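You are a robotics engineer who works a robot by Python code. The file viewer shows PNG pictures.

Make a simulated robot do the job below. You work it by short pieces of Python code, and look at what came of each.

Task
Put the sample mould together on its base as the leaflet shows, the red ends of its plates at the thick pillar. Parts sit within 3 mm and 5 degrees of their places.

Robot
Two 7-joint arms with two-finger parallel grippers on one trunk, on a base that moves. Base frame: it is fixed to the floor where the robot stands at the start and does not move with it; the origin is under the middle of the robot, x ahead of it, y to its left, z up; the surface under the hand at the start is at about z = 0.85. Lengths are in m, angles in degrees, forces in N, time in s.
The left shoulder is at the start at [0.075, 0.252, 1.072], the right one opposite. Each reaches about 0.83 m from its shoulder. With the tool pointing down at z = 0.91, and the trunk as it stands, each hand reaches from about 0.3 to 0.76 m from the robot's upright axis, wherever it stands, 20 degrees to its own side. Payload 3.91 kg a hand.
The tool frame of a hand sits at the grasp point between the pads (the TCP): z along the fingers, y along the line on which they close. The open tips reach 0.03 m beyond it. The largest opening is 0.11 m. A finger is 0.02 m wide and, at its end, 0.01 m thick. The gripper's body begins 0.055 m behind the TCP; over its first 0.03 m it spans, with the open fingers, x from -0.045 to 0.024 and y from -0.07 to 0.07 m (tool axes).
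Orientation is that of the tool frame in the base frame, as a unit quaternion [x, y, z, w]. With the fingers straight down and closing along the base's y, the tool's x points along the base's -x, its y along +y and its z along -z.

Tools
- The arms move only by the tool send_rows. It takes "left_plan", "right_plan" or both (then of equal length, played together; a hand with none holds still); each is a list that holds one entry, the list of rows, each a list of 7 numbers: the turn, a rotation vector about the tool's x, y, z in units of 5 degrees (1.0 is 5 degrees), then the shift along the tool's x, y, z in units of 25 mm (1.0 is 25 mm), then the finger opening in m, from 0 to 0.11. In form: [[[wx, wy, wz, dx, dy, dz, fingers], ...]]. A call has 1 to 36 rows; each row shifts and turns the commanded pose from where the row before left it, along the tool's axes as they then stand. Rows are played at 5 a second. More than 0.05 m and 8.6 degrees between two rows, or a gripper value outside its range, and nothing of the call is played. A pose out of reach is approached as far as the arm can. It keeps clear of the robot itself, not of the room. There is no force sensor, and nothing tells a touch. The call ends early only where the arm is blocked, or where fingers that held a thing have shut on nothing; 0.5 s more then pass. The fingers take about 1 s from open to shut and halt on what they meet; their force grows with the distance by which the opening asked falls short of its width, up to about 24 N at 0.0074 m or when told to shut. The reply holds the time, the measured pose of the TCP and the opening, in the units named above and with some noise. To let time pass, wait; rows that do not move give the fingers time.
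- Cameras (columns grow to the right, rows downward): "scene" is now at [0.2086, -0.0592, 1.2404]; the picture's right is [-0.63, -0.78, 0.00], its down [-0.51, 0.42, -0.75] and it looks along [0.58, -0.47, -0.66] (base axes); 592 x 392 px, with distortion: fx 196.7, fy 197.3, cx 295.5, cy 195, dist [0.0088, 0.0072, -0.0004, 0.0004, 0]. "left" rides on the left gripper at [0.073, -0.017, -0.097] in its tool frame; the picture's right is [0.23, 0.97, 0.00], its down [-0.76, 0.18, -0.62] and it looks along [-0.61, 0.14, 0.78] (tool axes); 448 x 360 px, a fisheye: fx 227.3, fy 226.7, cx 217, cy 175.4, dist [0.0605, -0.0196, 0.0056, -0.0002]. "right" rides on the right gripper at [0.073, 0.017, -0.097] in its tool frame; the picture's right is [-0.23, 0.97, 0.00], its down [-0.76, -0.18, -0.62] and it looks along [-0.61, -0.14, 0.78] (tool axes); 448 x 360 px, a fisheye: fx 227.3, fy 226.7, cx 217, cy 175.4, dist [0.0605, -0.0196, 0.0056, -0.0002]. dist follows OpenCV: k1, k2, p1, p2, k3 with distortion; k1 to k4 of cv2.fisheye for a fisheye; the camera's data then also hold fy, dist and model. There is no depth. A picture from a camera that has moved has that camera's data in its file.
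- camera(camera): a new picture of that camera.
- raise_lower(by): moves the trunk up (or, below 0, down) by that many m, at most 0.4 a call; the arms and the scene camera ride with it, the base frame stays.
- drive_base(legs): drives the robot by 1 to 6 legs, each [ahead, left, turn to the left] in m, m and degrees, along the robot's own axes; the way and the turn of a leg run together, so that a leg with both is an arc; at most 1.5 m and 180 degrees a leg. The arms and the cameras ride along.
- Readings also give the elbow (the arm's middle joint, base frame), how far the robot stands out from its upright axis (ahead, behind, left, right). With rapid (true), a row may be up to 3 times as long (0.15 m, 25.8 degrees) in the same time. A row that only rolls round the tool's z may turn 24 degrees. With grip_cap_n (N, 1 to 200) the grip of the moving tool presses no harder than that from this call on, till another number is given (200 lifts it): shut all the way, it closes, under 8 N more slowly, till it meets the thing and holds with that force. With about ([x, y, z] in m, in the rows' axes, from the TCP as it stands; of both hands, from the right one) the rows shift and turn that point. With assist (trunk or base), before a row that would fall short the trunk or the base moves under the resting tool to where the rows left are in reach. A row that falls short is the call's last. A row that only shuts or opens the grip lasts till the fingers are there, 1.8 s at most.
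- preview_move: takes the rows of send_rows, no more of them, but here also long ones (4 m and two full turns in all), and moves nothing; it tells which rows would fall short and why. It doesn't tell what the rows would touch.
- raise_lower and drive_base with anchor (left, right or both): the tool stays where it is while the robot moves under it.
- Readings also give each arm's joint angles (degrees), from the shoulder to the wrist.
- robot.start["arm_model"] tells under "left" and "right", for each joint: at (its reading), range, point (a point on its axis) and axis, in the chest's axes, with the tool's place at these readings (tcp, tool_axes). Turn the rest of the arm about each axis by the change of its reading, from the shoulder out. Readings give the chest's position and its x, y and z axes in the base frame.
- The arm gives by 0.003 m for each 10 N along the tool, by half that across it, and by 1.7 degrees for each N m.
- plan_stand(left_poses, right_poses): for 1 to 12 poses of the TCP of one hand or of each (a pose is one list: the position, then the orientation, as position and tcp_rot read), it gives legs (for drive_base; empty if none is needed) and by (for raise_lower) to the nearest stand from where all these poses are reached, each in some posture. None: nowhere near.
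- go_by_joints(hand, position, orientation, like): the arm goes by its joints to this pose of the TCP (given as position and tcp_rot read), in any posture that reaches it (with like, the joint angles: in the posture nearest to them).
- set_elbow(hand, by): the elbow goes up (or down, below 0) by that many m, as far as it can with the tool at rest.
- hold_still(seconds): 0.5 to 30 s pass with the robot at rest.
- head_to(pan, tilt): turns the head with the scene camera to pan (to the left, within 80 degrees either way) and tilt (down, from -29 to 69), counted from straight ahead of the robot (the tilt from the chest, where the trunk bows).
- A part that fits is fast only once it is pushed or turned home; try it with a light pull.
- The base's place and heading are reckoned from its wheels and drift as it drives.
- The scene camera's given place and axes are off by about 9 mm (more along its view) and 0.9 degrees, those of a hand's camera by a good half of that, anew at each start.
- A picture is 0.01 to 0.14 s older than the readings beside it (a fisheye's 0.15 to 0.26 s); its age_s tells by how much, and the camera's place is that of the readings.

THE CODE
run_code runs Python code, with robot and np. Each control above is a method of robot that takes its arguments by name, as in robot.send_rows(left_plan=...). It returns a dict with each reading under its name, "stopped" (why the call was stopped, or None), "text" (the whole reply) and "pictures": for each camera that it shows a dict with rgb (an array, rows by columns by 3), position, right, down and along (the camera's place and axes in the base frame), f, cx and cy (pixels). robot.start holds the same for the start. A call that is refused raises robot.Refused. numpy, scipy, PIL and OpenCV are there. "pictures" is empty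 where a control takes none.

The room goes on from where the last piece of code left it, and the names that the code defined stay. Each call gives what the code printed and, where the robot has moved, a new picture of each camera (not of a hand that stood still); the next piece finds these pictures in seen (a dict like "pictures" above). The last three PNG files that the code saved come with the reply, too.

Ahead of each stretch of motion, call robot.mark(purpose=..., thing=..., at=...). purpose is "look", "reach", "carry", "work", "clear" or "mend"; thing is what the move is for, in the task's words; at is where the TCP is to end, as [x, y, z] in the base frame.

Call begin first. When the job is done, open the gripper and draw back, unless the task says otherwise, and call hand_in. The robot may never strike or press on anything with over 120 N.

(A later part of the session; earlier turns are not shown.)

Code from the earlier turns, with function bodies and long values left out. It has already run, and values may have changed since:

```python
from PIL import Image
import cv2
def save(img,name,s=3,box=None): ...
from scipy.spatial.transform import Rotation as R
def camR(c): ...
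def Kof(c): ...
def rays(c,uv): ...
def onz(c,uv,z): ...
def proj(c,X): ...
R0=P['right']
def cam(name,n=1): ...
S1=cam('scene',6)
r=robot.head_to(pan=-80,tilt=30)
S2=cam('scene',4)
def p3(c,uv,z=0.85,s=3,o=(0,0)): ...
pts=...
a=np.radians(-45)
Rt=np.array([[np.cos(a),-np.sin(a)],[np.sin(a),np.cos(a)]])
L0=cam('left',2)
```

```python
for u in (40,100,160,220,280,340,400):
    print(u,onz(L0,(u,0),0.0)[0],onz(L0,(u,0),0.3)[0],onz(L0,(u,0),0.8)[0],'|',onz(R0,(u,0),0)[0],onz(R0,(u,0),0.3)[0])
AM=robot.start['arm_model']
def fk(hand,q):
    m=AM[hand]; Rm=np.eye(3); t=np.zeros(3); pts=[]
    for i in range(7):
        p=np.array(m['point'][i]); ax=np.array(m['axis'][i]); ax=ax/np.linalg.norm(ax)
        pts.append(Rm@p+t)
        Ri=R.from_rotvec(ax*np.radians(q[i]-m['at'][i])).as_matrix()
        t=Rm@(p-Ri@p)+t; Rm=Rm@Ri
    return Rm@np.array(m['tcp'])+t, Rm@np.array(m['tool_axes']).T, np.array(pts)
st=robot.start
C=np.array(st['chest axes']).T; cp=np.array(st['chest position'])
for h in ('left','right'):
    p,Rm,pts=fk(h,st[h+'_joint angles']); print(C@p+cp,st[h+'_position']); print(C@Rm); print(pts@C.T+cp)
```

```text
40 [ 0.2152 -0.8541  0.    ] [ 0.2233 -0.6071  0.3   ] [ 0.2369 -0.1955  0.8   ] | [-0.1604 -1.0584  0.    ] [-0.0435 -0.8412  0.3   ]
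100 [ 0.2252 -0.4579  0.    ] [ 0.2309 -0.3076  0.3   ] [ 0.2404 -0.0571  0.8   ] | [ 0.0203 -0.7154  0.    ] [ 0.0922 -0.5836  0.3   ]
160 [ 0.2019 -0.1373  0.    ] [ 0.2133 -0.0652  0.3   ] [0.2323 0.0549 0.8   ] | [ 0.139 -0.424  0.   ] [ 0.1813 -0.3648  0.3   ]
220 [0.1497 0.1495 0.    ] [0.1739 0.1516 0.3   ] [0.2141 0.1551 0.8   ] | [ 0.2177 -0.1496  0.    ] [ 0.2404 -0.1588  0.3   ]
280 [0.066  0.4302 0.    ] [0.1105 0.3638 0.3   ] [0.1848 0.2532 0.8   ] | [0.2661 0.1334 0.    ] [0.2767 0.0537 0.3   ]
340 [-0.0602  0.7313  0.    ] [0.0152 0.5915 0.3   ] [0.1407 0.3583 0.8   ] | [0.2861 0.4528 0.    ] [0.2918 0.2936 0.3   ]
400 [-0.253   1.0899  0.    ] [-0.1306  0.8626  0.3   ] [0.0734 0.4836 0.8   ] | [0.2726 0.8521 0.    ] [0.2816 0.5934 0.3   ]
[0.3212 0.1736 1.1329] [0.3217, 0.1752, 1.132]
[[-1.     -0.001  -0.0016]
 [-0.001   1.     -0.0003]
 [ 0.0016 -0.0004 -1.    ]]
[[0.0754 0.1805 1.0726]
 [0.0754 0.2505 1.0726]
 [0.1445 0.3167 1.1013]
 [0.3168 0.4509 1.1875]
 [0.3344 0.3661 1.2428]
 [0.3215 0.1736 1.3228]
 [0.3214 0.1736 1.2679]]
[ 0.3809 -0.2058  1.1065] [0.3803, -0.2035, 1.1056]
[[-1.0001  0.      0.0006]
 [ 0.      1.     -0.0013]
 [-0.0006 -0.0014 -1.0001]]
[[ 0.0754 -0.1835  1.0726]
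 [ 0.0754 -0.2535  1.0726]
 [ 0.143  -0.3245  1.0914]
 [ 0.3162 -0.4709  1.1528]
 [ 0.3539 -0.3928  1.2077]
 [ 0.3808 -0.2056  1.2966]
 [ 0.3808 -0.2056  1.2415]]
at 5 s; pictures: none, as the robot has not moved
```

```python
from scipy.optimize import least_squares
def Rdown(yaw): # yaw (deg) about world z from default orientation
    return R.from_euler('z',yaw,degrees=True).as_matrix()@np.diag([-1,1,-1.])
def ik(hand,p,Rm,q0,C,cp,w=0.002):
    lo,hi=np.array(AM[hand]['range']).T
    def f(q):
        pp,RR,_=fk(hand,q)
        return np.r_[(C@pp+cp-p)*100,R.from_matrix(Rm.T@C@RR).as_rotvec()*20,(q-q0)*w]
    s=least_squares(f,np.clip(q0,lo+1,hi-1),bounds=(lo,hi))
    return s.x,np.linalg.norm(s.fun[:3])*10,np.degrees(np.linalg.norm(s.fun[3:6])/20)
stand=np.array([0.06,0.30,0])
for n,p in dict(green=(0.484,0.49,0.885),pin=(0.45,0.33,0.9),mould=(0.597,0.287,0.9),blue=(0.555,0.874,0.885)).items():
    for yaw in (-90,0,90):
        q=np.array(st['left_joint angles'])
        for k in range(1,6):
            q,e,er=ik('left',np.array(st['left_position'])*(1-k/5)+k/5*(np.array(p)-stand),Rdown(yaw*k/5),q,C,cp)
        print(n,yaw,q.round(0),round(e,1),round(er,1),(C@fk('left',q)[2][3]+cp).round(2))
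```

```text
green -90 [109.  47. -75. 124.  86. -99. -15.] 0.0 0.0 [0.32 0.48 1.03]
green 0 [115.  48. -82. 124.  88. -95.  75.] 0.0 0.0 [0.32 0.48 1.05]
green 90 [122.  49. -90. 124.  90. -90. 166.] 0.0 0.0 [0.32 0.48 1.07]
pin -90 [116.  20. -81. 117.  88. -99.   7.] 0.0 0.0 [0.4  0.34 1.04]
pin 0 [122.  20. -87. 117.  91. -93.  97.] 0.0 0.0 [0.4  0.34 1.07]
pin 90 [ 165.    6. -130.  117.  124.  -47.  172.] 0.0 0.0 [0.33 0.26 1.29]
mould -90 [119.   8. -83.  79.  86. -96. -19.] 0.0 0.0 [0.41 0.27 1.06]
mould 0 [122.   8. -87.  79.  90. -93.  71.] 0.0 0.0 [0.41 0.27 1.08]
mould 90 [126.   8. -93.  79.  95. -88. 161.] 0.0 0.0 [0.41 0.27 1.1 ]
blue -90 [110.  75. -75.  80.  87. -93. -86.] 0.0 0.0 [0.19 0.57 1.06]
blue 0 [113.  76. -78.  80.  87. -93.   4.] 0.0 0.0 [0.19 0.57 1.06]
blue 90 [117.  76. -83.  80.  88. -92.  94.] 0.0 0.0 [0.19 0.57 1.07]
at 5 s; pictures: none, as the robot has not moved
```

```python
def rot2(a): a=np.radians(a); return np.array([[np.cos(a),-np.sin(a)],[np.sin(a),np.cos(a)]])
def leg_to(cur,tgt_table,head=-45):
    d=rot2(-cur[2])@(rot2(-45)@np.array(tgt_table)-np.array(cur[:2])); th=head-cur[2]
    v=rot2(-th/2)@d/np.sinc(np.radians(th/2)/np.pi)
    return [float(v[0]),float(v[1]),float(th)]
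RT=R.from_euler('z',-45,degrees=True).as_matrix()   # table frame -> base frame
def W(p): return [float(x) for x in RT@np.array(p,float)]
leg=leg_to(r['robot x, y, heading'],(0.05,0.30)); print(leg)
robot.mark(purpose='reach',thing='green plate',at=W((0.372,0.475,1.132)))
r=robot.drive_base(legs=[leg]); print(r['text'])
r=robot.head_to(pan=-10,tilt=40)
def camT(name,n=3):
    c=cam(name,n)
    for k in ('position','right','down','along'): c[k]=RT.T@c[k]
    return c
S3=camT('scene',4); L1=camT('left',4); R1=camT('right',4)
save(S3['rgb'],'s3.png',3); save(L1['rgb'],'l1.png',3); save(R1['rgb'],'r1.png',3)
```

```text
[0.1647997849231775, 0.2673886486770603, -45.0]
time: 8.3
left_position: [0.5973, 0.0743, 1.1326]
left_tcp_rot: [0.382, 0.924, 0.0, 0.0]
left_grip_width: 0.1101
left_joint angles: [144.2, 41.5, -63.3, 122.9, 129.8, -112.5, 93.9]
left_elbow: [0.7911, 0.2757, 1.1892]
right_position: [0.372, -0.2364, 1.107]
right_tcp_rot: [0.382, 0.924, 0.0, -0.001]
right_grip_width: 0.11
right_joint angles: [137.2, 45.3, -64.9, 118.0, -60.9, 115.2, -98.2]
right_elbow: [0.1412, -0.3788, 1.1517]
trunk travel left (down, up): [-0.336, 0.179]
robot x, y, heading: [0.247, 0.1795, -44.8]
stands out: [0.428, 0.31, 0.527, 0.544]
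chest position: [0.2874, 0.1376, 1.0835]
chest axes: [[0.603, -0.6013, -0.5243], [0.7061, 0.7081, 0.0001], [0.3711, -0.3703, 0.8516]]
head pan, tilt: [-80.1, 29.9]
at 10 s; pictures: scene, right, left, s3.png, l1.png, r1.png
```

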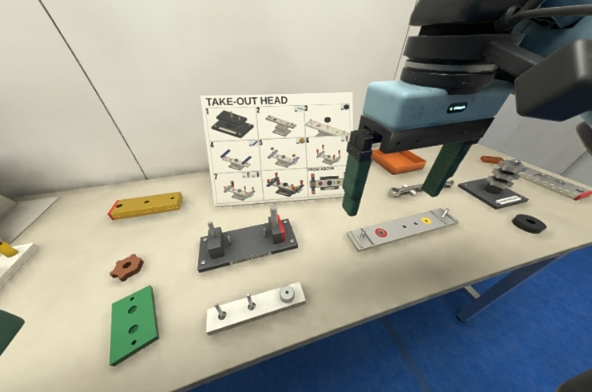

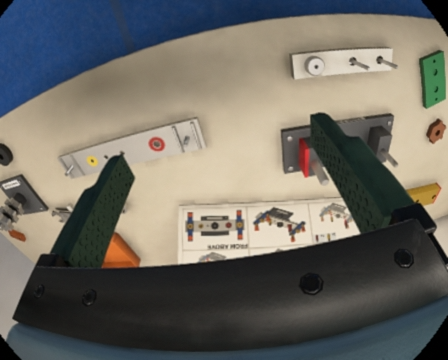

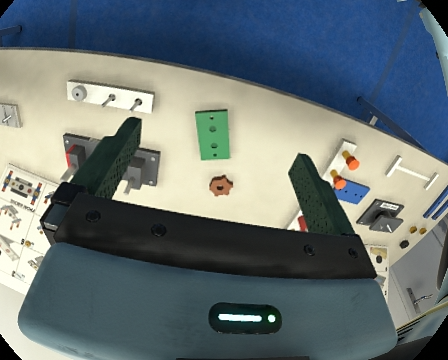

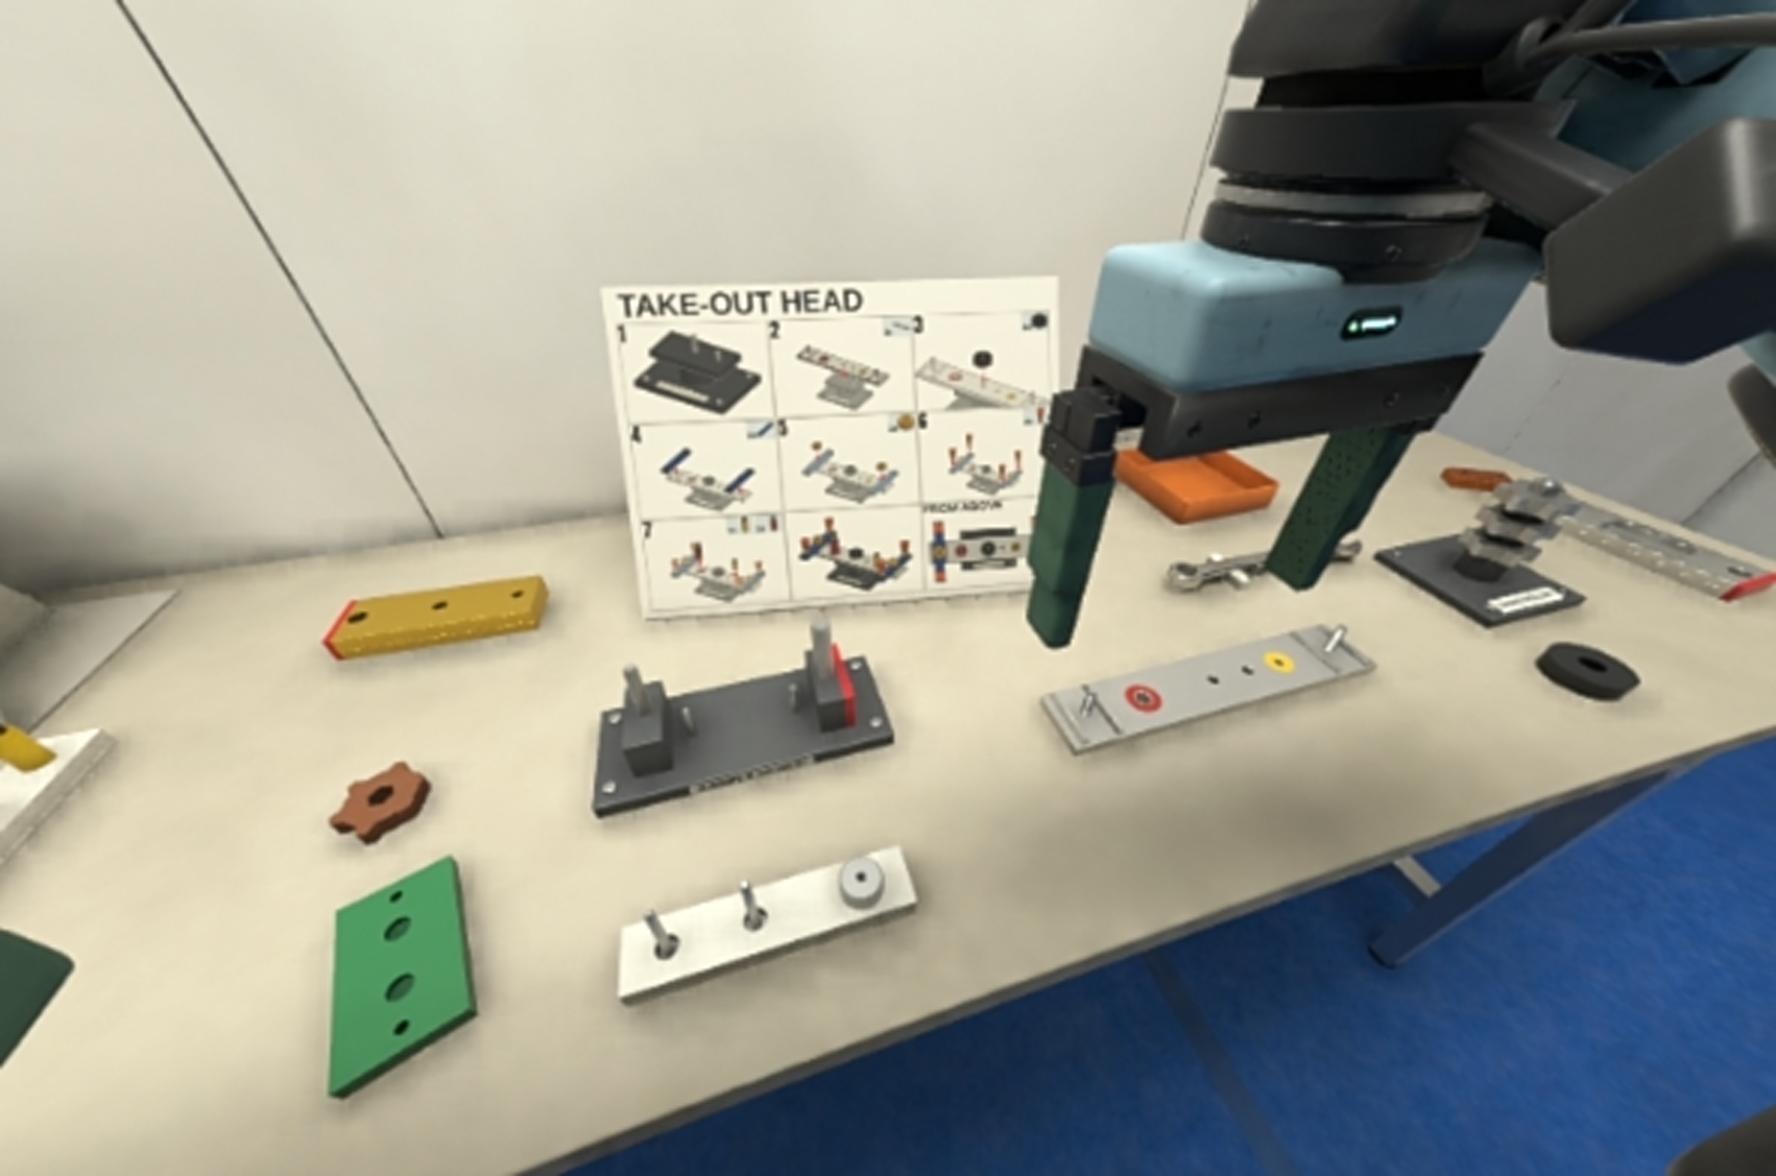

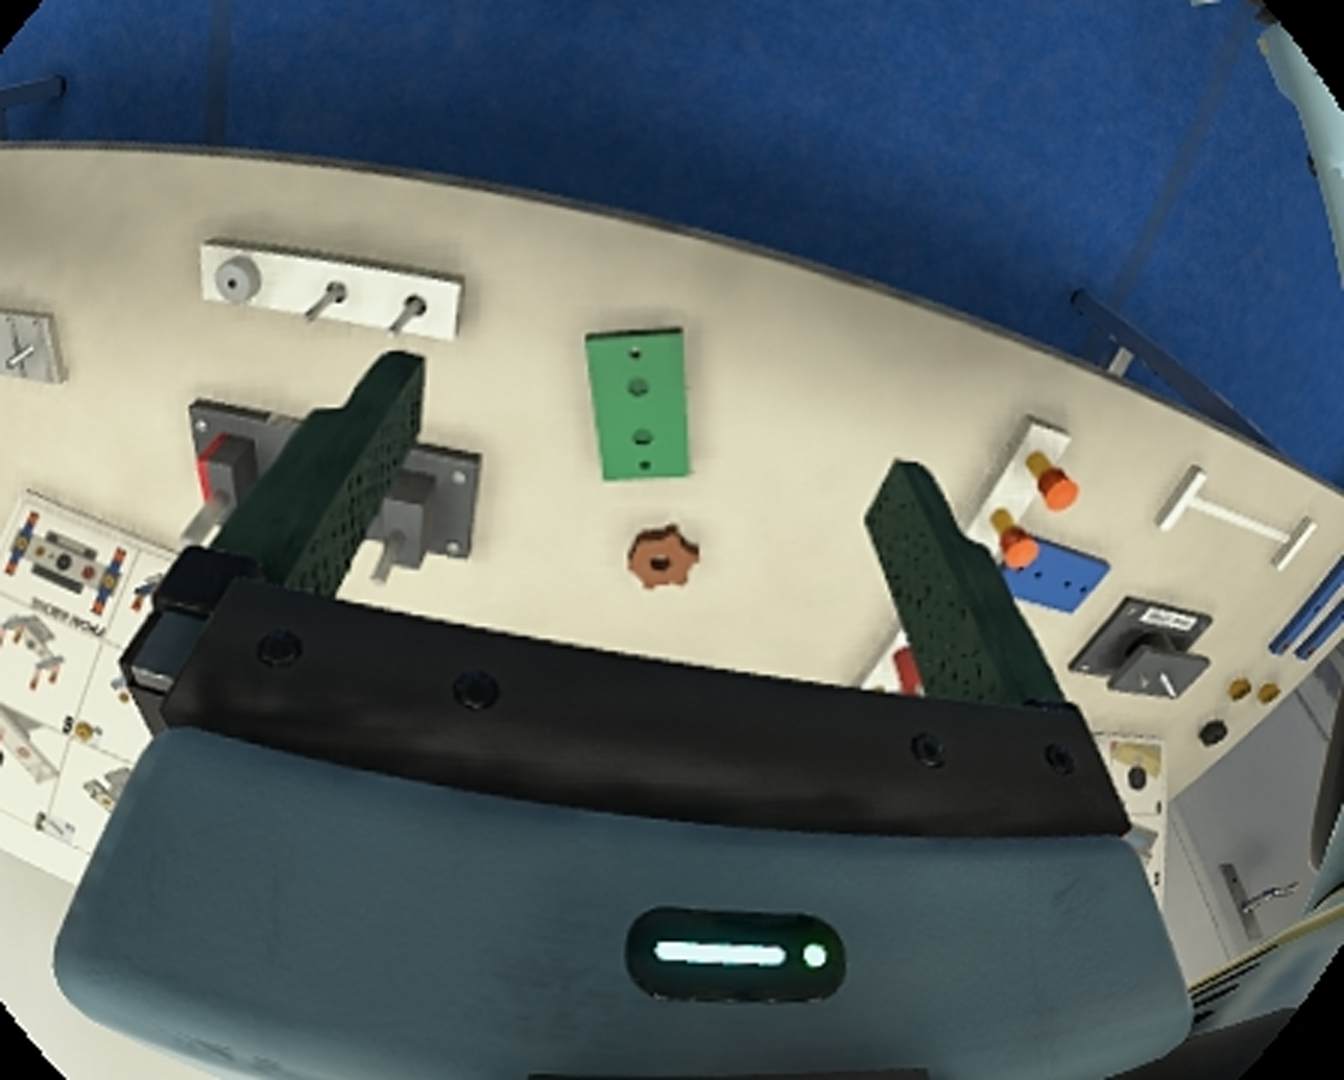

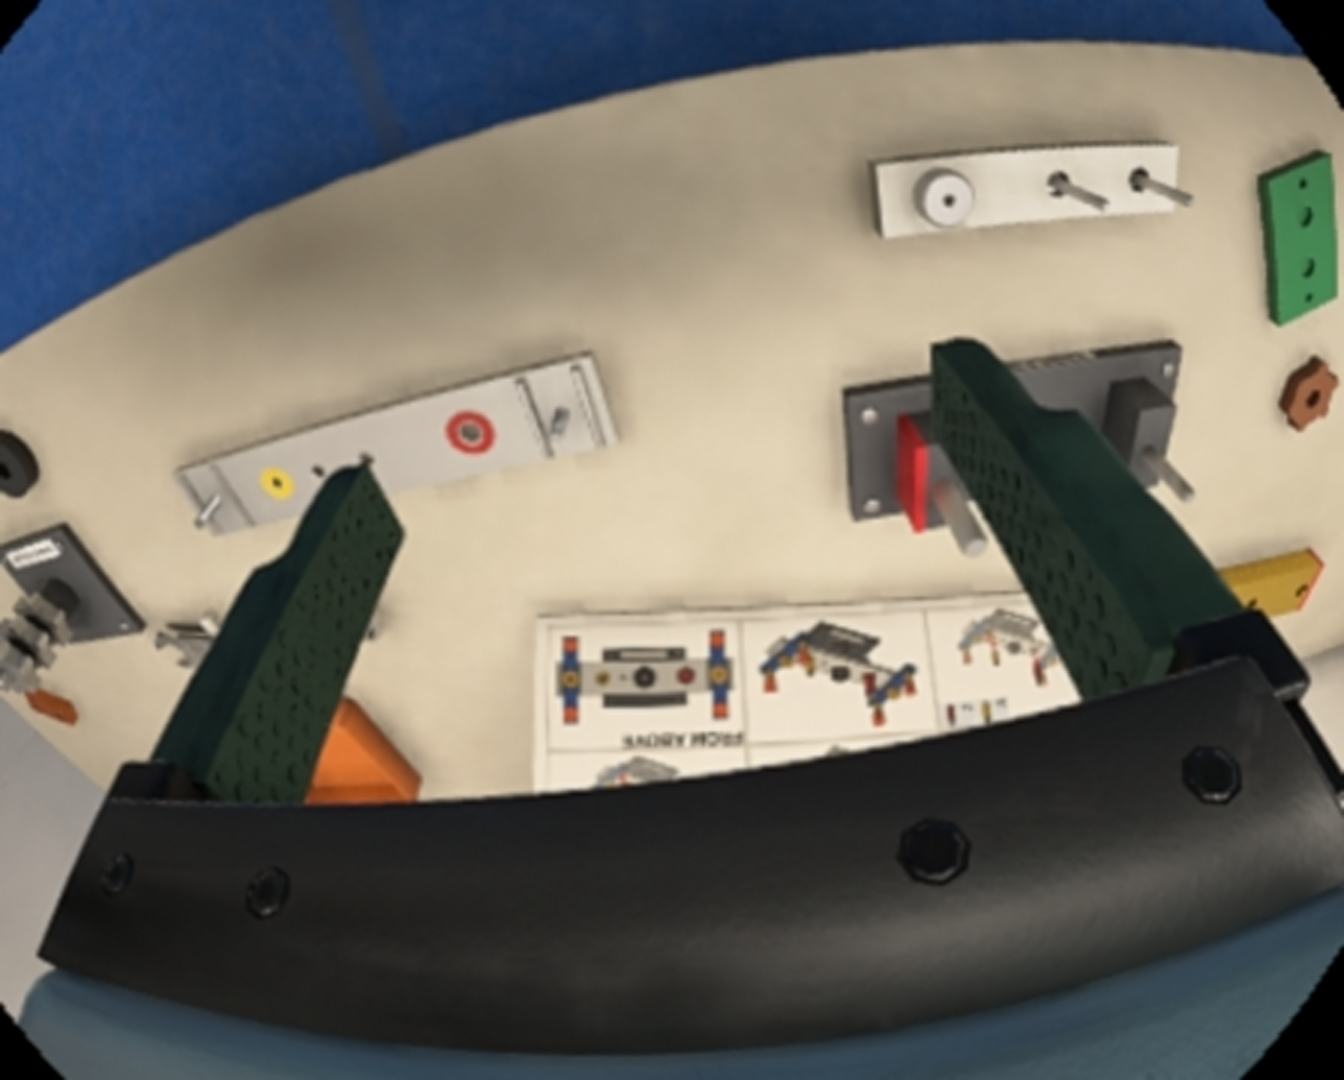

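```python
def pose(r,h):
    return RT.T@np.array(r[h+'_position']), RT.T@R.from_quat(r[h+'_tcp_rot']).as_matrix()
for i in range(5):
    r=robot.camera(camera='left'); c=r['pictures']['left']
    if i==0: print(r['text'])
    try:
        p,Rm=pose(r,'left'); print(r['time'],p,r['left_tcp_rot'],Rm.T@(RT.T@c['position']-p),c['along'],c['right'])
    except Exception as e: print('err',e,r.keys())
save(S3['rgb'],'a.png',8,(185,195,315,340))
save(L1['rgb'],'b.png',8,(55,70,245,205))
```

```text
taken
err 'left_position' dict_keys(['stopped', 'text', 'taken', 'pictures'])
err 'left_position' dict_keys(['stopped', 'text', 'taken', 'pictures'])
err 'left_position' dict_keys(['stopped', 'text', 'taken', 'pictures'])
err 'left_position' dict_keys(['stopped', 'text', 'taken', 'pictures'])
err 'left_position' dict_keys(['stopped', 'text', 'taken', 'pictures'])
at 10 s; pictures: a.png, b.png
```

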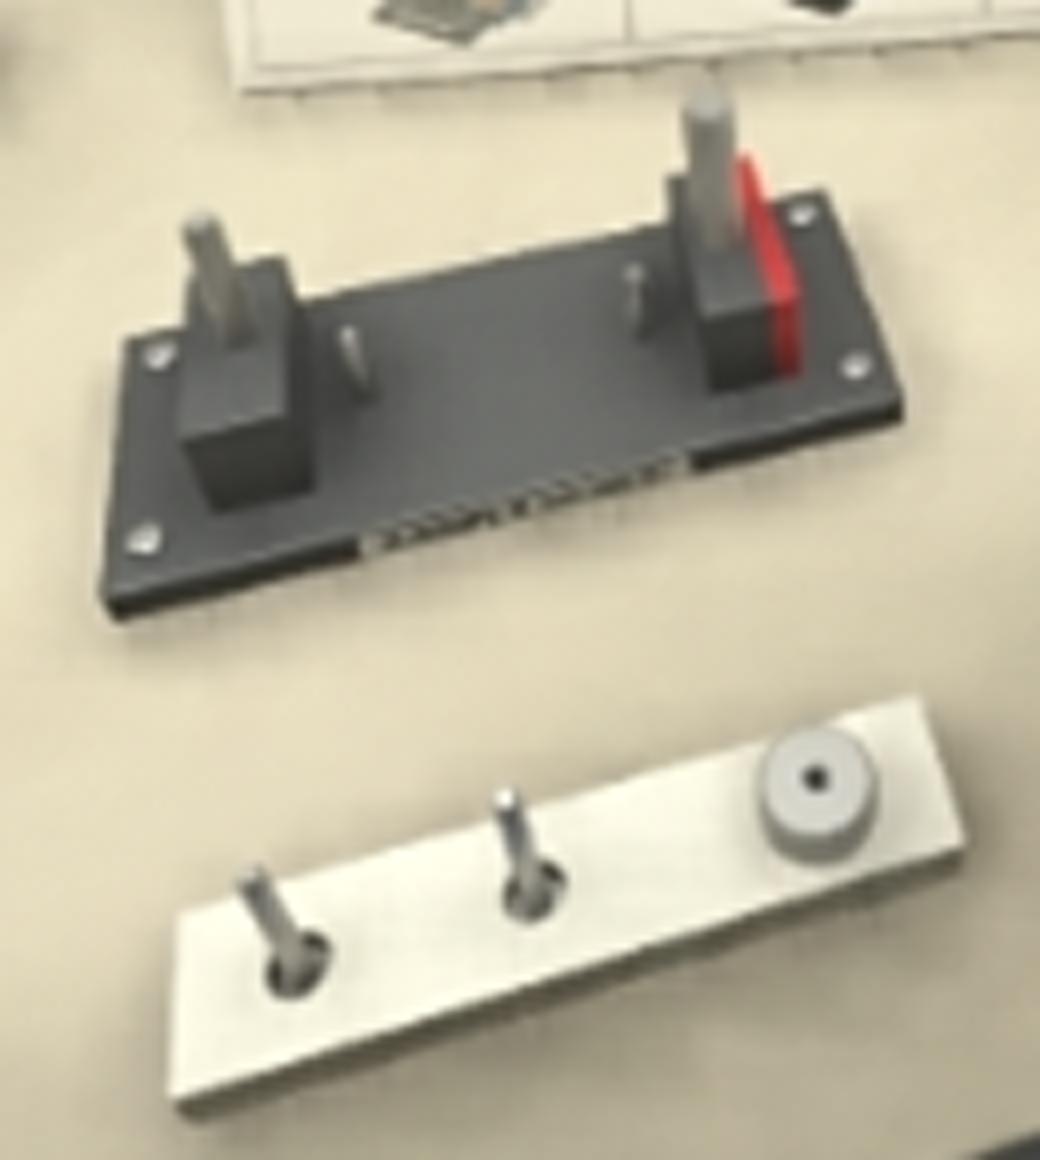

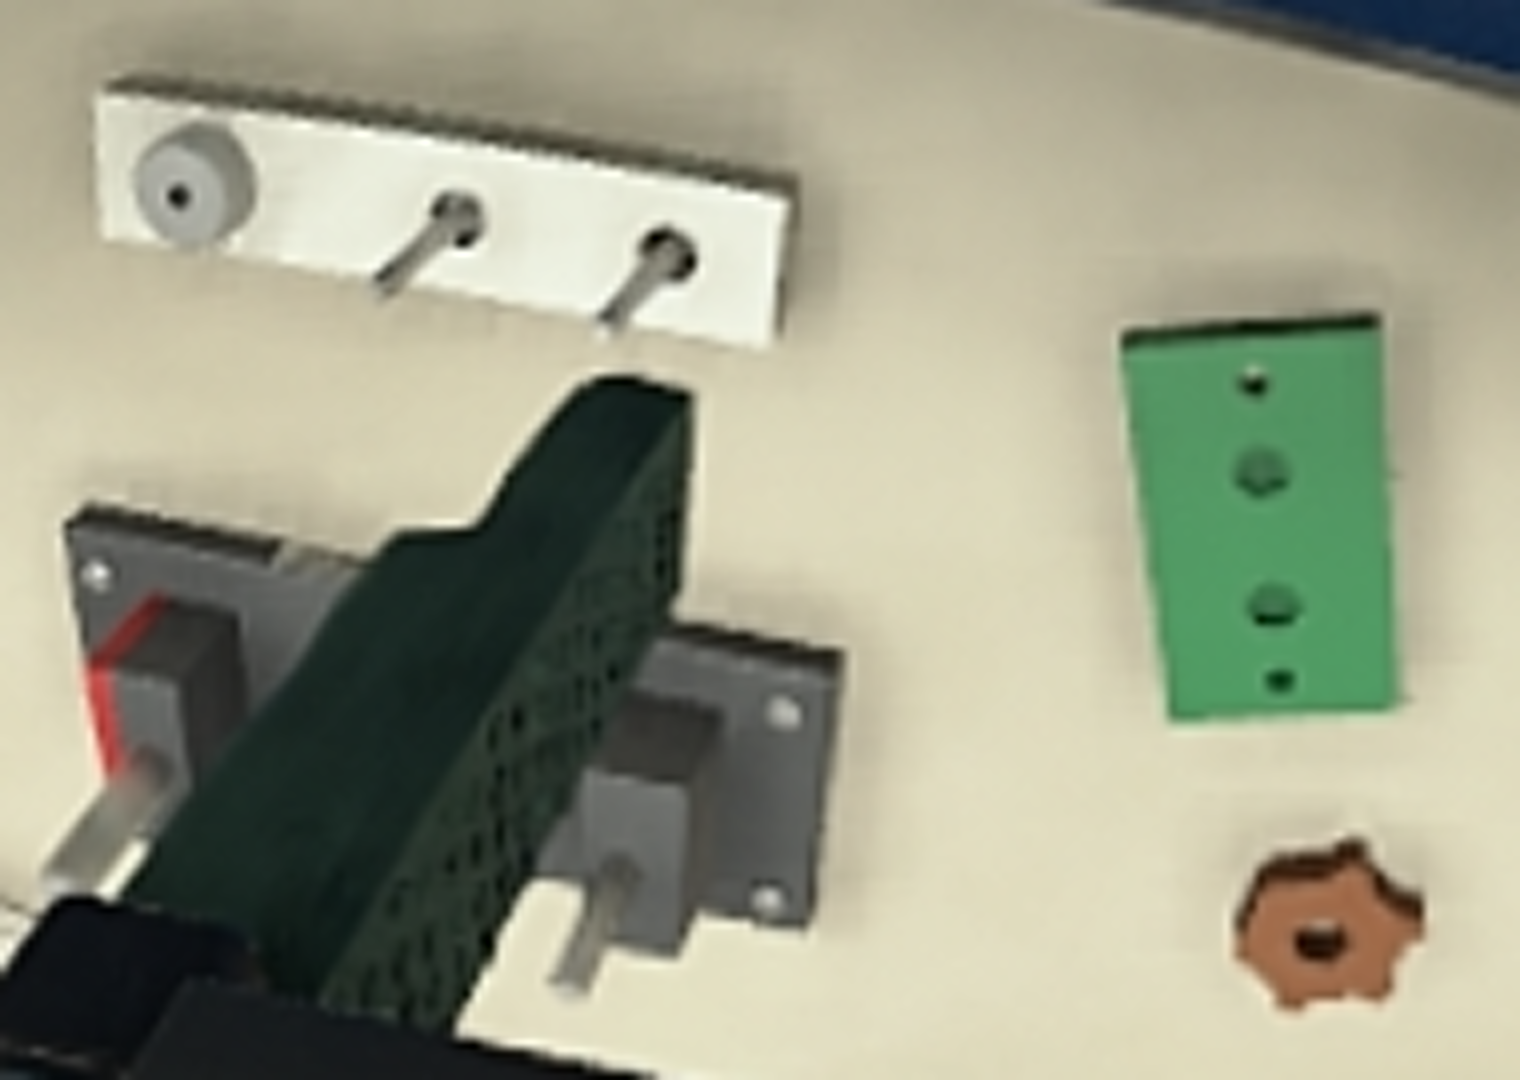

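```python
for i in range(5):
    c=robot.camera(camera='left')['pictures']['left']; print(RT.T@c['position'],c['along'],c['right'],c['age_s'])
print(repr(c['position'][0]),repr(c['along'][0]))
r=robot.hold_still(seconds=0.5); print(r['text'])
p,Rm=pose(r,'left'); print(p,Rm,Rm.T@(RT.T@c['position']-p), Rm.T@RT.T@camR(c))
print(r['left_tcp_rot'],r['left_position'])
for n,uv in dict(a=(1120,348),b=(1382,331),c=(1398,708),d=(1170,722),h1=(1254,381),h2=(1280,681),c1=(1262,472),c2=(1274,605)).items():
    print(n,p3(L1,uv,0.858,8,(55,70)))
for n,uv in dict(a=(477,1010),b=(330,1092),c=(336,912),d=(453,856),h1=(402,1027),h2=(396,896)).items():
    print(n,p3(S3,uv,0.858))
```

```text
[0.2969 0.4591 1.2292] [ 0.5298 -0.3297 -0.7814] [ 0.5274  0.8496 -0.0009] 0.222
[0.2969 0.4591 1.2292] [ 0.5298 -0.3297 -0.7814] [ 0.5274  0.8496 -0.0009] 0.222
[0.2969 0.4591 1.2292] [ 0.5298 -0.3297 -0.7814] [ 0.5274  0.8496 -0.0009] 0.222
[0.2969 0.4591 1.2292] [ 0.5298 -0.3297 -0.7814] [ 0.5274  0.8496 -0.0009] 0.222
[0.2969 0.4591 1.2292] [ 0.5298 -0.3297 -0.7814] [ 0.5274  0.8496 -0.0009] 0.222
np.float64(0.5346) np.float64(0.5298)
time: 10.5
left_position: [0.5992, 0.0745, 1.1322]
left_tcp_rot: [0.382, 0.924, 0.0, 0.0]
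left_grip_width: 0.1101
left_joint angles: [144.2, 41.5, -63.3, 122.9, 129.8, -112.5, 93.9]
left_elbow: [0.7911, 0.2757, 1.1892]
right_position: [0.3731, -0.2353, 1.1066]
right_tcp_rot: [0.383, 0.924, 0.0, -0.001]
right_grip_width: 0.11
right_joint angles: [137.2, 45.3, -64.9, 118.0, -61.0, 115.2, -98.2]
right_elbow: [0.1381, -0.3748, 1.1511]
trunk travel left (down, up): [-0.336, 0.179]
robot x, y, heading: [0.2473, 0.1796, -44.8]
stands out: [0.429, 0.309, 0.527, 0.543]
chest position: [0.2898, 0.1373, 1.0836]
chest axes: [[0.6027, -0.6014, -0.5246], [0.7063, 0.7079, 0.0], [0.3713, -0.3705, 0.8514]]
head pan, tilt: [-17.0, 39.0]
[0.371  0.4764 1.1322] [[-1.     -0.0014  0.    ]
 [-0.0014  1.      0.    ]
 [ 0.      0.     -1.    ]] [ 0.0741 -0.0172 -0.097 ] [[ 0.2265 -0.7609 -0.6079]
 [ 0.974   0.1774  0.1407]
 [ 0.0009 -0.6241  0.7814]]
[0.382, 0.924, 0.0, 0.0] [0.5992, 0.0745, 1.1322]
a [0.4585 0.4563 0.858 ]
b [0.4418 0.5111 0.858 ]
c [0.5373 0.54   0.858 ]
d [0.5543 0.486  0.858 ]
h1 [0.4598 0.4866 0.858 ]
h2 [0.5362 0.5099 0.858 ]
c1 [0.4815 0.4933 0.858 ]
c2 [0.5154 0.5037 0.858 ]
a [0.4462 0.4568 0.858 ]
b [0.431  0.5171 0.858 ]
c [0.5284 0.5498 0.858 ]
d [0.5457 0.4919 0.858 ]
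h1 [0.45   0.4928 0.858 ]
h2 [0.528  0.5187 0.858 ]
at 11 s; pictures: scene
```

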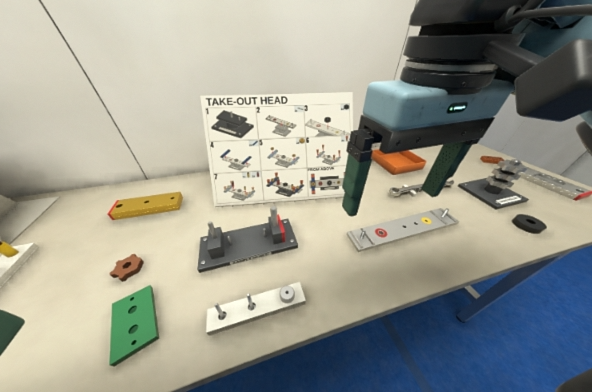

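```python
V={}; last=r
def snap(name,h='left',n=4):
    c=camT(h,n); c['hand']=h
    if h!='scene':
        c['tp'],c['tR']=pose(last,h); c['grip']=last[h+'_grip_width']
    V[name]=c; return c
c=snap('a0'); print(c['tR'].T@(c['position']-c['tp']))
c2=snap('ra0','right'); print(c2['tR'].T@(c2['position']-c2['tp']),c2['tR'].T@camR(c2))
def overlay(c,lines,name,s=6,box=None,cols=None,gamma=1.0):
    a=np.asarray(c['rgb']); box=box or (0,0,a.shape[1],a.shape[0])
    a=a[box[1]:box[3],box[0]:box[2]]
    if gamma!=1: a=(255*(a/255.)**gamma).astype(np.uint8)
    a=np.ascontiguousarray(cv2.resize(a,None,fx=s,fy=s,interpolation=cv2.INTER_CUBIC))
    for i,L in enumerate(lines):
        uv=(proj(c,L)-np.array(box[:2])+0.5)*s-0.5
        col=cols[i] if cols else (255,0,255)
        if len(uv)==1: cv2.drawMarker(a,tuple(int(round(x)) for x in uv[0]),col,cv2.MARKER_CROSS,10,1)
        else: cv2.polylines(a,[np.clip(uv*16,-1e6,1e6).round().astype(np.int32)],False,col,1,cv2.LINE_AA,4)
    Image.fromarray(a).save(name)
def seg(a,b,n=12): return np.linspace(np.array(a,float),np.array(b,float),n)
def poly(P,n=10): return np.vstack([seg(P[i],P[i+1],n) for i in range(len(P)-1)])
def fingers(c):
    g=c['grip']/2
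    return [poly([(0.01,s*g,-0.03),(0.01,s*g,0.03),(-0.01,s*g,0.03),(-0.01,s*g,-0.03)])@c['tR'].T+c['tp'] for s in (-1,1)]
overlay(c,fingers(c),'a.png',12,(70,105,160,205),gamma=0.6)
overlay(c,fingers(c),'b.png',12,(275,140,365,240),gamma=0.6)
```

```text
[ 0.0741 -0.0172 -0.097 ]
[ 0.0728  0.0162 -0.0966] [[-0.2246 -0.7617 -0.6076]
 [ 0.9744 -0.1758 -0.1398]
 [-0.0003 -0.6235  0.7818]]
at 11 s; pictures: a.png, b.png
```

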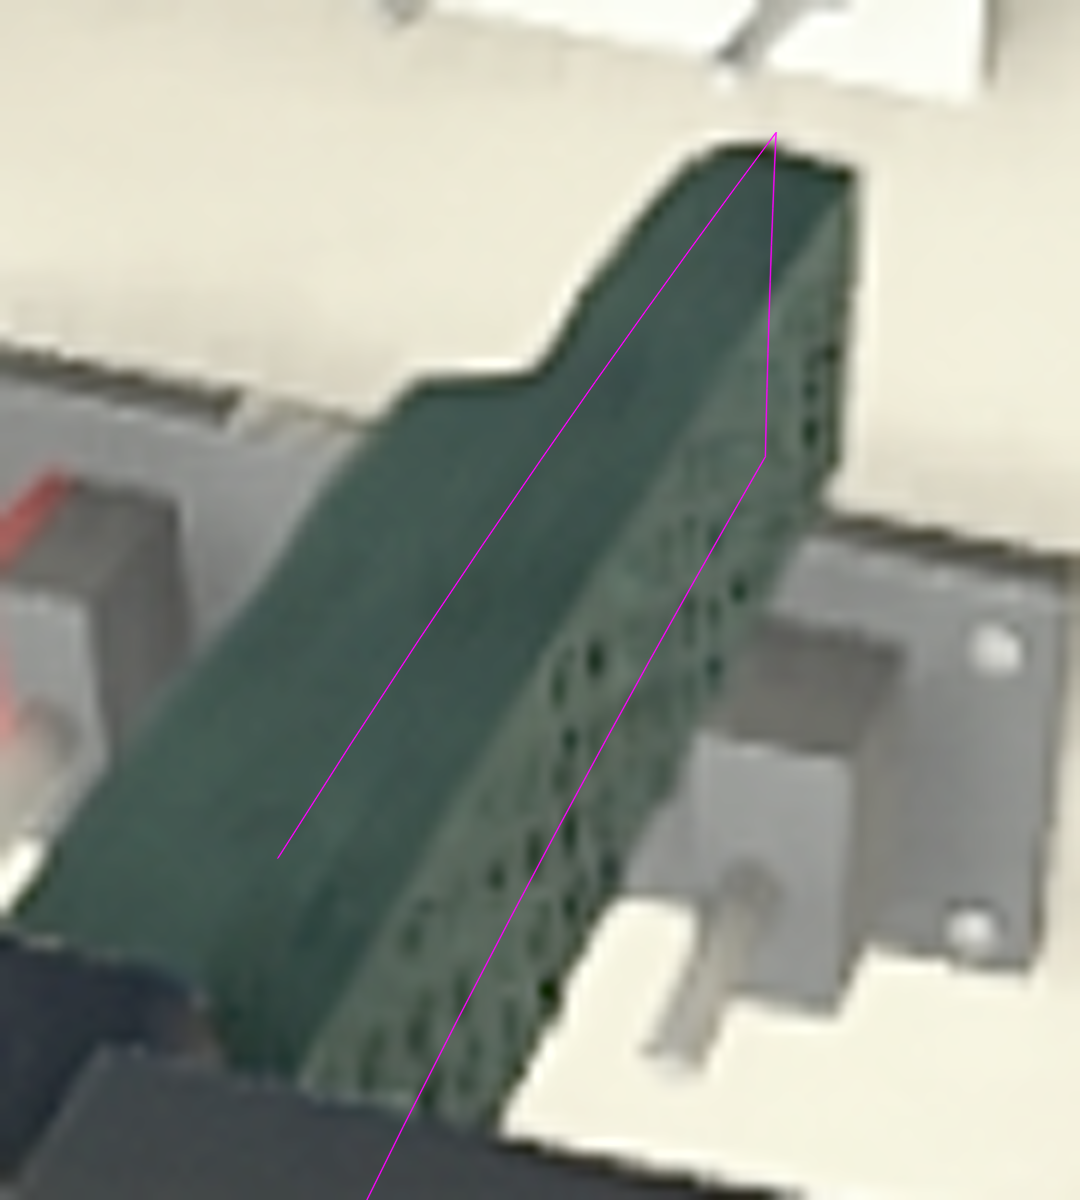

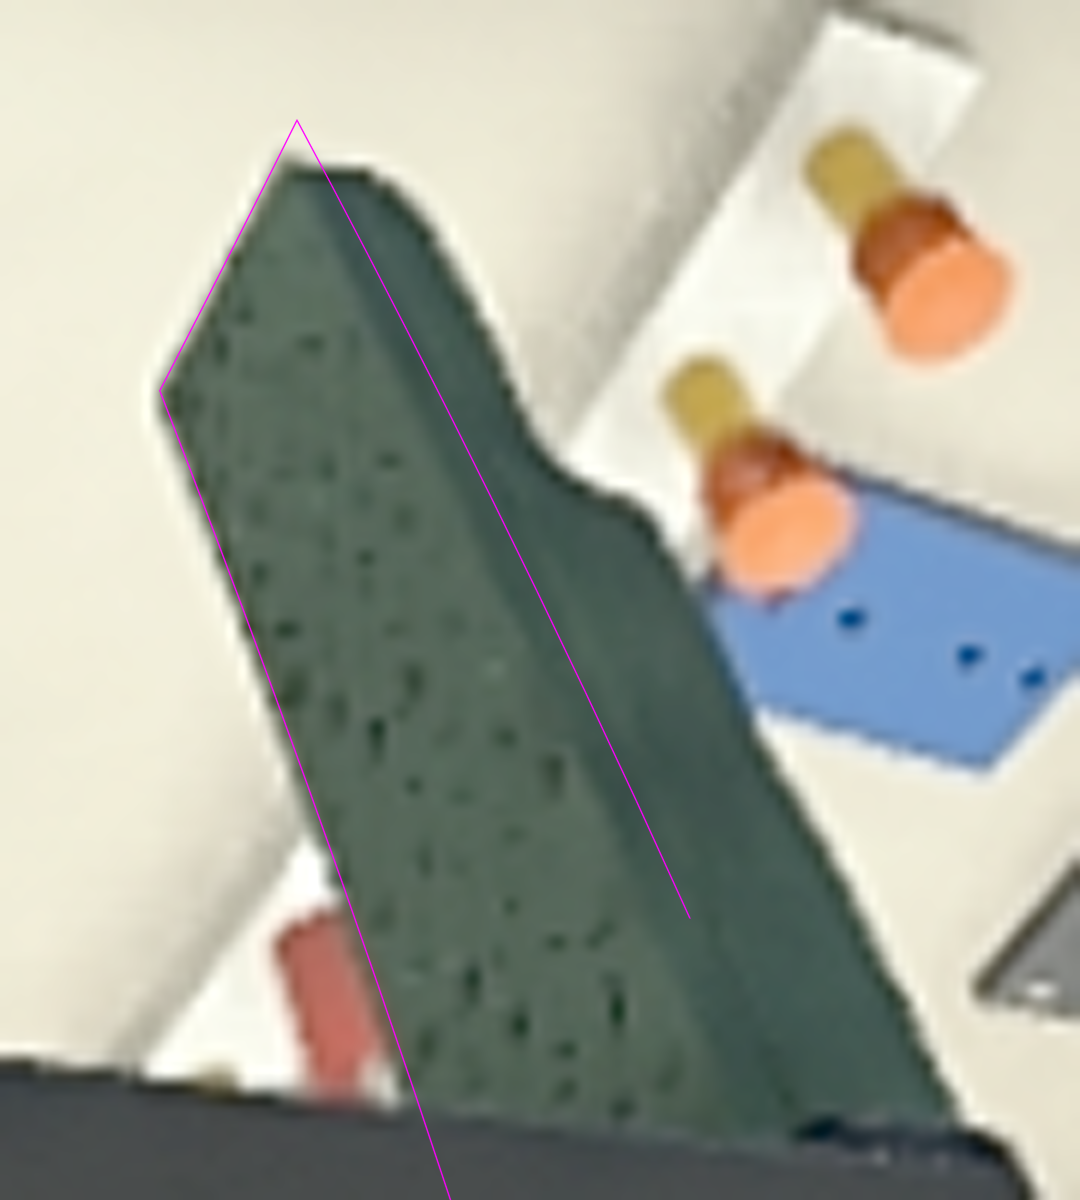

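```python
from scipy.interpolate import PchipInterpolator
from scipy.spatial.transform import Slerp
CMD={'left':[np.array([0.3702,0.4760,1.1323]),Rdown(0.1),0.11],'right':[pose(last,'right')[0],Rdown(0.1),0.11]}
def path(h,wps,vmax=0.035,wmax=7.5,nmin=2,n=None):
    """wps: list of (p,R,grip); smooth path through them, eased"""
    Ps=np.array([CMD[h][0]]+[np.array(w[0],float) for w in wps]); Rs=R.from_matrix(np.array([CMD[h][1]]+[w[1] for w in wps])); G=np.array([CMD[h][2]]+[w[2] for w in wps])
    dt=np.maximum(np.maximum(np.linalg.norm(np.diff(Ps,axis=0),axis=1)/vmax,np.degrees((Rs[:-1].inv()*Rs[1:]).magnitude())/wmax),1e-3)
    T=np.r_[0,np.cumsum(dt)]; f=PchipInterpolator(T,Ps); sl=Slerp(T,Rs)
    tt=np.linspace(0,T[-1],600); pp=f(tt); rr=sl(np.clip(tt,0,T[-1]))
    ds=np.maximum(np.linalg.norm(np.diff(pp,axis=0),axis=1)/vmax,np.degrees((rr[:-1].inv()*rr[1:]).magnitude())/wmax)+1e-9
    S=np.r_[0,np.cumsum(ds)]
    n=n or max(nmin,int(np.ceil(S[-1]+1.4)))
    w=np.minimum(1,np.minimum(np.arange(n)+0.8,n-np.arange(n)-0.2)/2.0); s=np.cumsum(w)/w.sum()*S[-1]
    t=np.clip(np.interp(s,S,tt),0,T[-1]); t[-1]=T[-1]
    return [(f(x),sl(x).as_matrix(),float(np.interp(x,T,G))) for x in t]
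def torows(h,poses):
    p,Rm,_=CMD[h]; rows=[]
    for q,Rq,g in poses:
        rows.append([float(x) for x in np.r_[np.degrees(R.from_matrix(Rm.T@Rq).as_rotvec())/5,Rm.T@(q-p)/0.025,np.clip(g,0,0.11)]]); p,Rm=q,Rq
    return rows
def rep(r,hs=('left',)):
    print('t',r['time'],'stopped:',r['stopped'],'base',r['robot x, y, heading'],'chest',RT.T@r['chest position'])
    for h in hs:
        p,Rm=pose(r,h); print(h,'at',p,'err mm',((p-CMD[h][0])*1000).round(1),'rot err',np.degrees(R.from_matrix(Rm@CMD[h][1].T).as_rotvec()).round(2),'grip',r[h+'_grip_width'],'q',r[h+'_joint angles'],'elbow',(RT.T@r[h+'_elbow']).round(2))
def play(plans,**kw):
    global last
    r=robot.send_rows(**{h+'_plan':[torows(h,ps)] for h,ps in plans.items()},**kw)
    for h,ps in plans.items(): CMD[h]=[np.array(ps[-1][0]),ps[-1][1],ps[-1][2]]
    last=r; rep(r,list(plans)); return r
def go(h,wps,kw={},**k): return play({h:path(h,wps,**k)},**kw)
def prev(h,wps,**k):
    rows=torows(h,path(h,wps,**k)); print(len(rows),'rows:',robot.preview_move(**{h+'_plan':[rows]})['text'])
def grip(h,g,**kw): return play({h:[(CMD[h][0],CMD[h][1],g)]},**kw)
def snap(name,h='left',n=4):
    c=camT(h,n); c['hand']=h
    if h!='scene':
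        c['tp'],c['tR']=pose(last,h); c['grip']=last[h+'_grip_width']; c['cp']=CMD[h][0].copy(); c['cR']=CMD[h][1].copy()
        print(name,'cam in cmd frame',(c['cR'].T@(c['position']-c['cp'])*1000).round(1))
    V[name]=c; return c
V['a0']['cp'],V['a0']['cR']=CMD['left'][0].copy(),CMD['left'][1].copy()
wp=[((0.497,0.499,0.975),Rdown(17),0.082)]
prev('left',wp)
robot.mark(purpose='reach',thing='green plate',at=W((0.497,0.499,0.882)))
r=go('left',wp); print(r['text']); print(r['pictures'].keys())
c=snap('a1'); save(c['rgb'],'a.png',3)
```

```text
8 rows: every row is in reach
t 12.7 stopped: None base [0.2473, 0.1796, -44.8] chest [0.1079 0.3019 1.0831]
left at [0.4972 0.4996 0.9757] err mm [0.2 0.6 0.7] rot err [-0.08  0.35 -0.13] grip 0.0811 q [132.9, 47.1, -86.6, 116.5, 102.4, -96.9, 87.2] elbow [0.37 0.78 1.12]
time: 12.7
left_position: [0.7049, 0.0017, 0.9757]
left_tcp_rot: [0.243, 0.97, 0.001, -0.003]
left_grip_width: 0.0811
left_joint angles: [132.9, 47.1, -86.6, 116.5, 102.4, -96.9, 87.2]
left_elbow: [0.811, 0.2882, 1.1195]
right_position: [0.373, -0.2352, 1.1067]
right_tcp_rot: [0.381, 0.924, 0.0, 0.0]
right_grip_width: 0.11
right_joint angles: [137.3, 45.3, -64.8, 117.9, -60.9, 115.2, -98.2]
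right_elbow: [0.1381, -0.3748, 1.1511]
left joints allow a turn about the tool's z of: [260.0, -80.0]
trunk travel left (down, up): [-0.336, 0.179]
robot x, y, heading: [0.2473, 0.1796, -44.8]
stands out: [0.496, 0.31, 0.54, 0.543]
chest position: [0.2898, 0.1372, 1.0831]
chest axes: [[0.6025, -0.6011, -0.5251], [0.7063, 0.7079, 0.0], [0.3717, -0.3709, 0.8511]]
head pan, tilt: [-17.0, 39.0]
dict_keys([])
a1 cam in cmd frame [ 72.8 -16.1 -98.4]
at 13 s; pictures: scene, left, a.png
```

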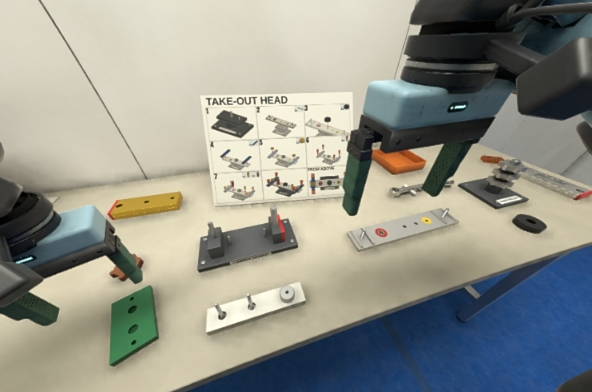

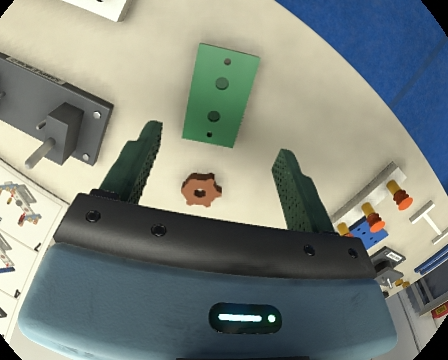

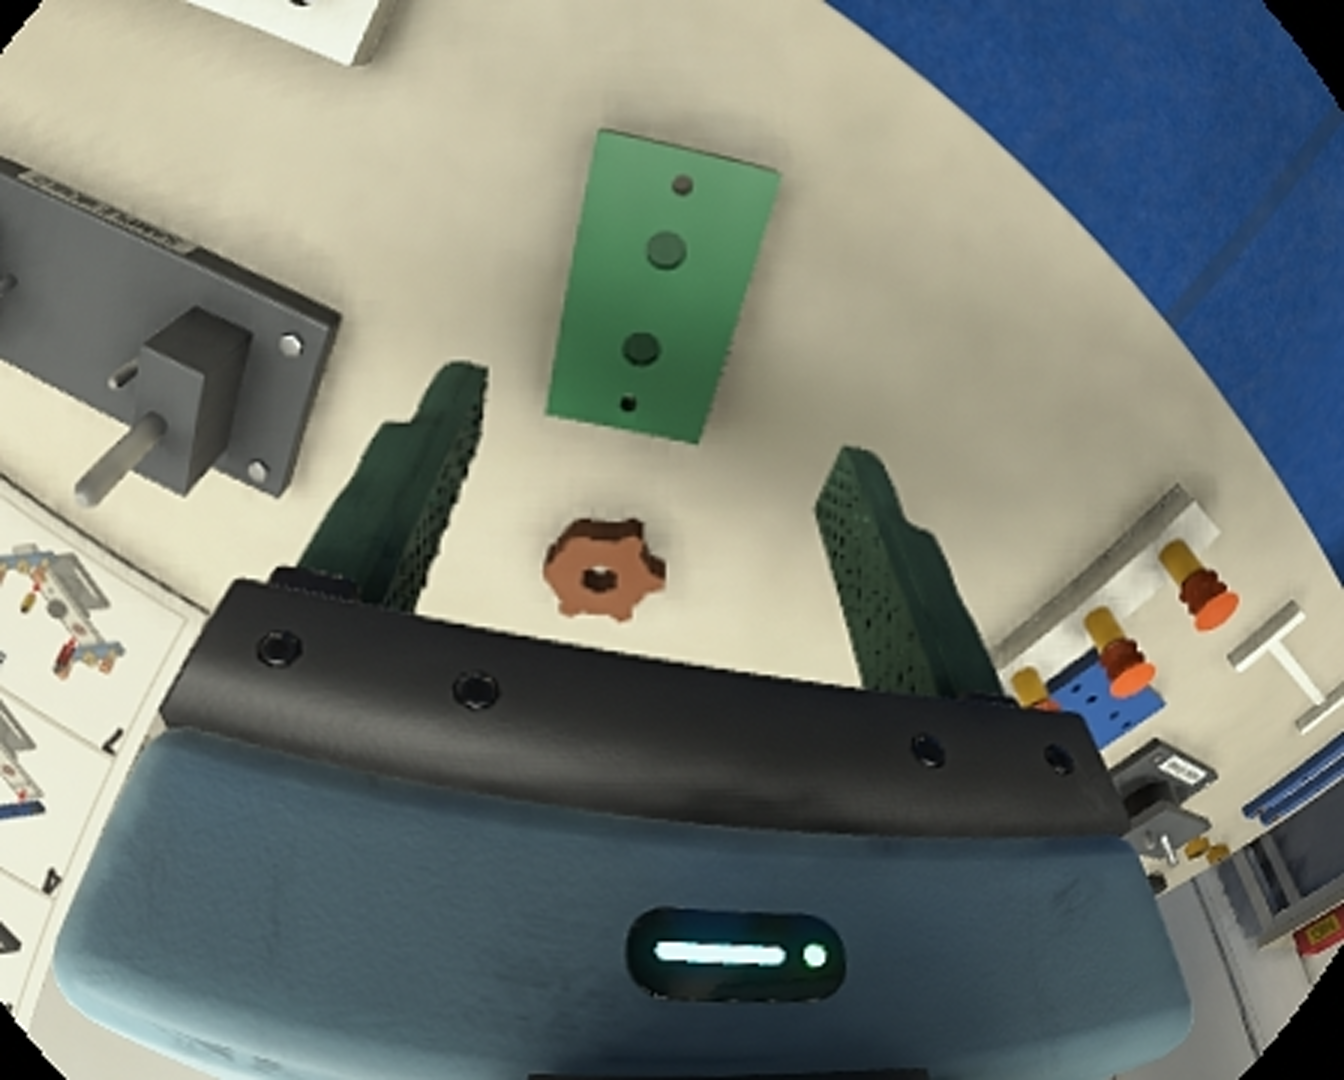

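```python
def tri(obs):
    A=np.zeros((3,3));b=np.zeros(3);L=[]
    for c,uv in obs:
        d=rays(c,uv)[0]; M=np.eye(3)-np.outer(d,d); A+=M; b+=M@c['position']; L.append((M,c['position']))
    X=np.linalg.solve(A,b); return X*1000,[round(np.linalg.norm(M@(X-p))*1000,1) for M,p in L]
def U(uv,s=3,o=(0,0)): return (np.array(uv,float)+0.5)/s-0.5+np.array(o)
a0,a1=V['a0'],V['a1']; o=(55,70)
for n,(u0,u1) in dict(h1=((1254,381),(682,185)),h2=((1280,681),(628,404)),c1=((1262,472),(666,250)),scF=((784,710),(290,345)),scB=((768,898),(257,470)),ptop=((568,990),(85,497)),risFL=((690,785),(204,378)),risBL=((678,955),(186,496)),risFR=((585,768),(143,346)),baseFL=((840,672),(335,326)),baseBL=((808,930),(278,498)),rackBL=((772,350),(350,65))).items():
    print(n,*tri([(a0,U(u0,8,o)),(a1,U(u1))]))
for n,uv in dict(FL=(790,200),BL=(772,350),FR=(93,95),BR=(105,240),p1=(668,256),p2=(456,220)).items(): print('rack',n,p3(a0,uv,0.860,8,o))
print('bush',p3(a0,(178,195),0.872,8,o),'baseFR',p3(a0,(63,522),0.858,8,o),'scFR',p3(a0,(97,572),0.859,8,o))
print(p3(a0,(604,328),0.9,8,o),p3(a0,(378,293),0.9,8,o),p3(a1,(116,381),0.878))
save(a1['rgb'],'a.png',10,(0,45,125,180))
```

```text
h1 [459.227  487.8555 859.8211] [np.float64(1.4), np.float64(1.4)]
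h2 [528.0952 508.84   871.323 ] [np.float64(0.8), np.float64(0.8)]
c1 [478.3972 493.7491 864.7485] [np.float64(1.1), np.float64(1.1)]
scF [581.8887 387.4785 843.6526] [np.float64(0.9), np.float64(0.9)]
scB [653.9362 384.7913 838.1758] [np.float64(0.5), np.float64(0.5)]
ptop [614.4497 353.5419 926.8459] [np.float64(0.3), np.float64(0.3)]
risFL [584.0248 371.3564 880.2439] [np.float64(0.3), np.float64(0.3)]
risBL [648.8041 367.5547 874.4211] [np.float64(0.4), np.float64(0.4)]
risFR [582.6883 344.765  881.3971] [np.float64(0.6), np.float64(0.6)]
baseFL [566.8219 401.8585 842.7736] [np.float64(1.5), np.float64(1.5)]
baseBL [669.0626 396.3745 833.0672] [np.float64(0.1), np.float64(0.1)]
rackBL [471.4694 381.853  862.2076] [np.float64(1.3), np.float64(1.3)]
rack FL [0.4376 0.3809 0.86  ]
rack BL [0.4734 0.3802 0.86  ]
rack FR [0.4346 0.2119 0.86  ]
rack BR [0.4705 0.2123 0.86  ]
rack p1 [0.4551 0.355  0.86  ]
rack p2 [0.4542 0.305  0.86  ]
bush [0.4517 0.2411 0.872 ] baseFR [0.5535 0.1873 0.858 ] scFR [0.5668 0.1966 0.859 ]
[0.4556 0.3538 0.9   ] [0.4555 0.3043 0.9   ] [0.605  0.3323 0.878 ]
at 13 s; pictures: a.png
```

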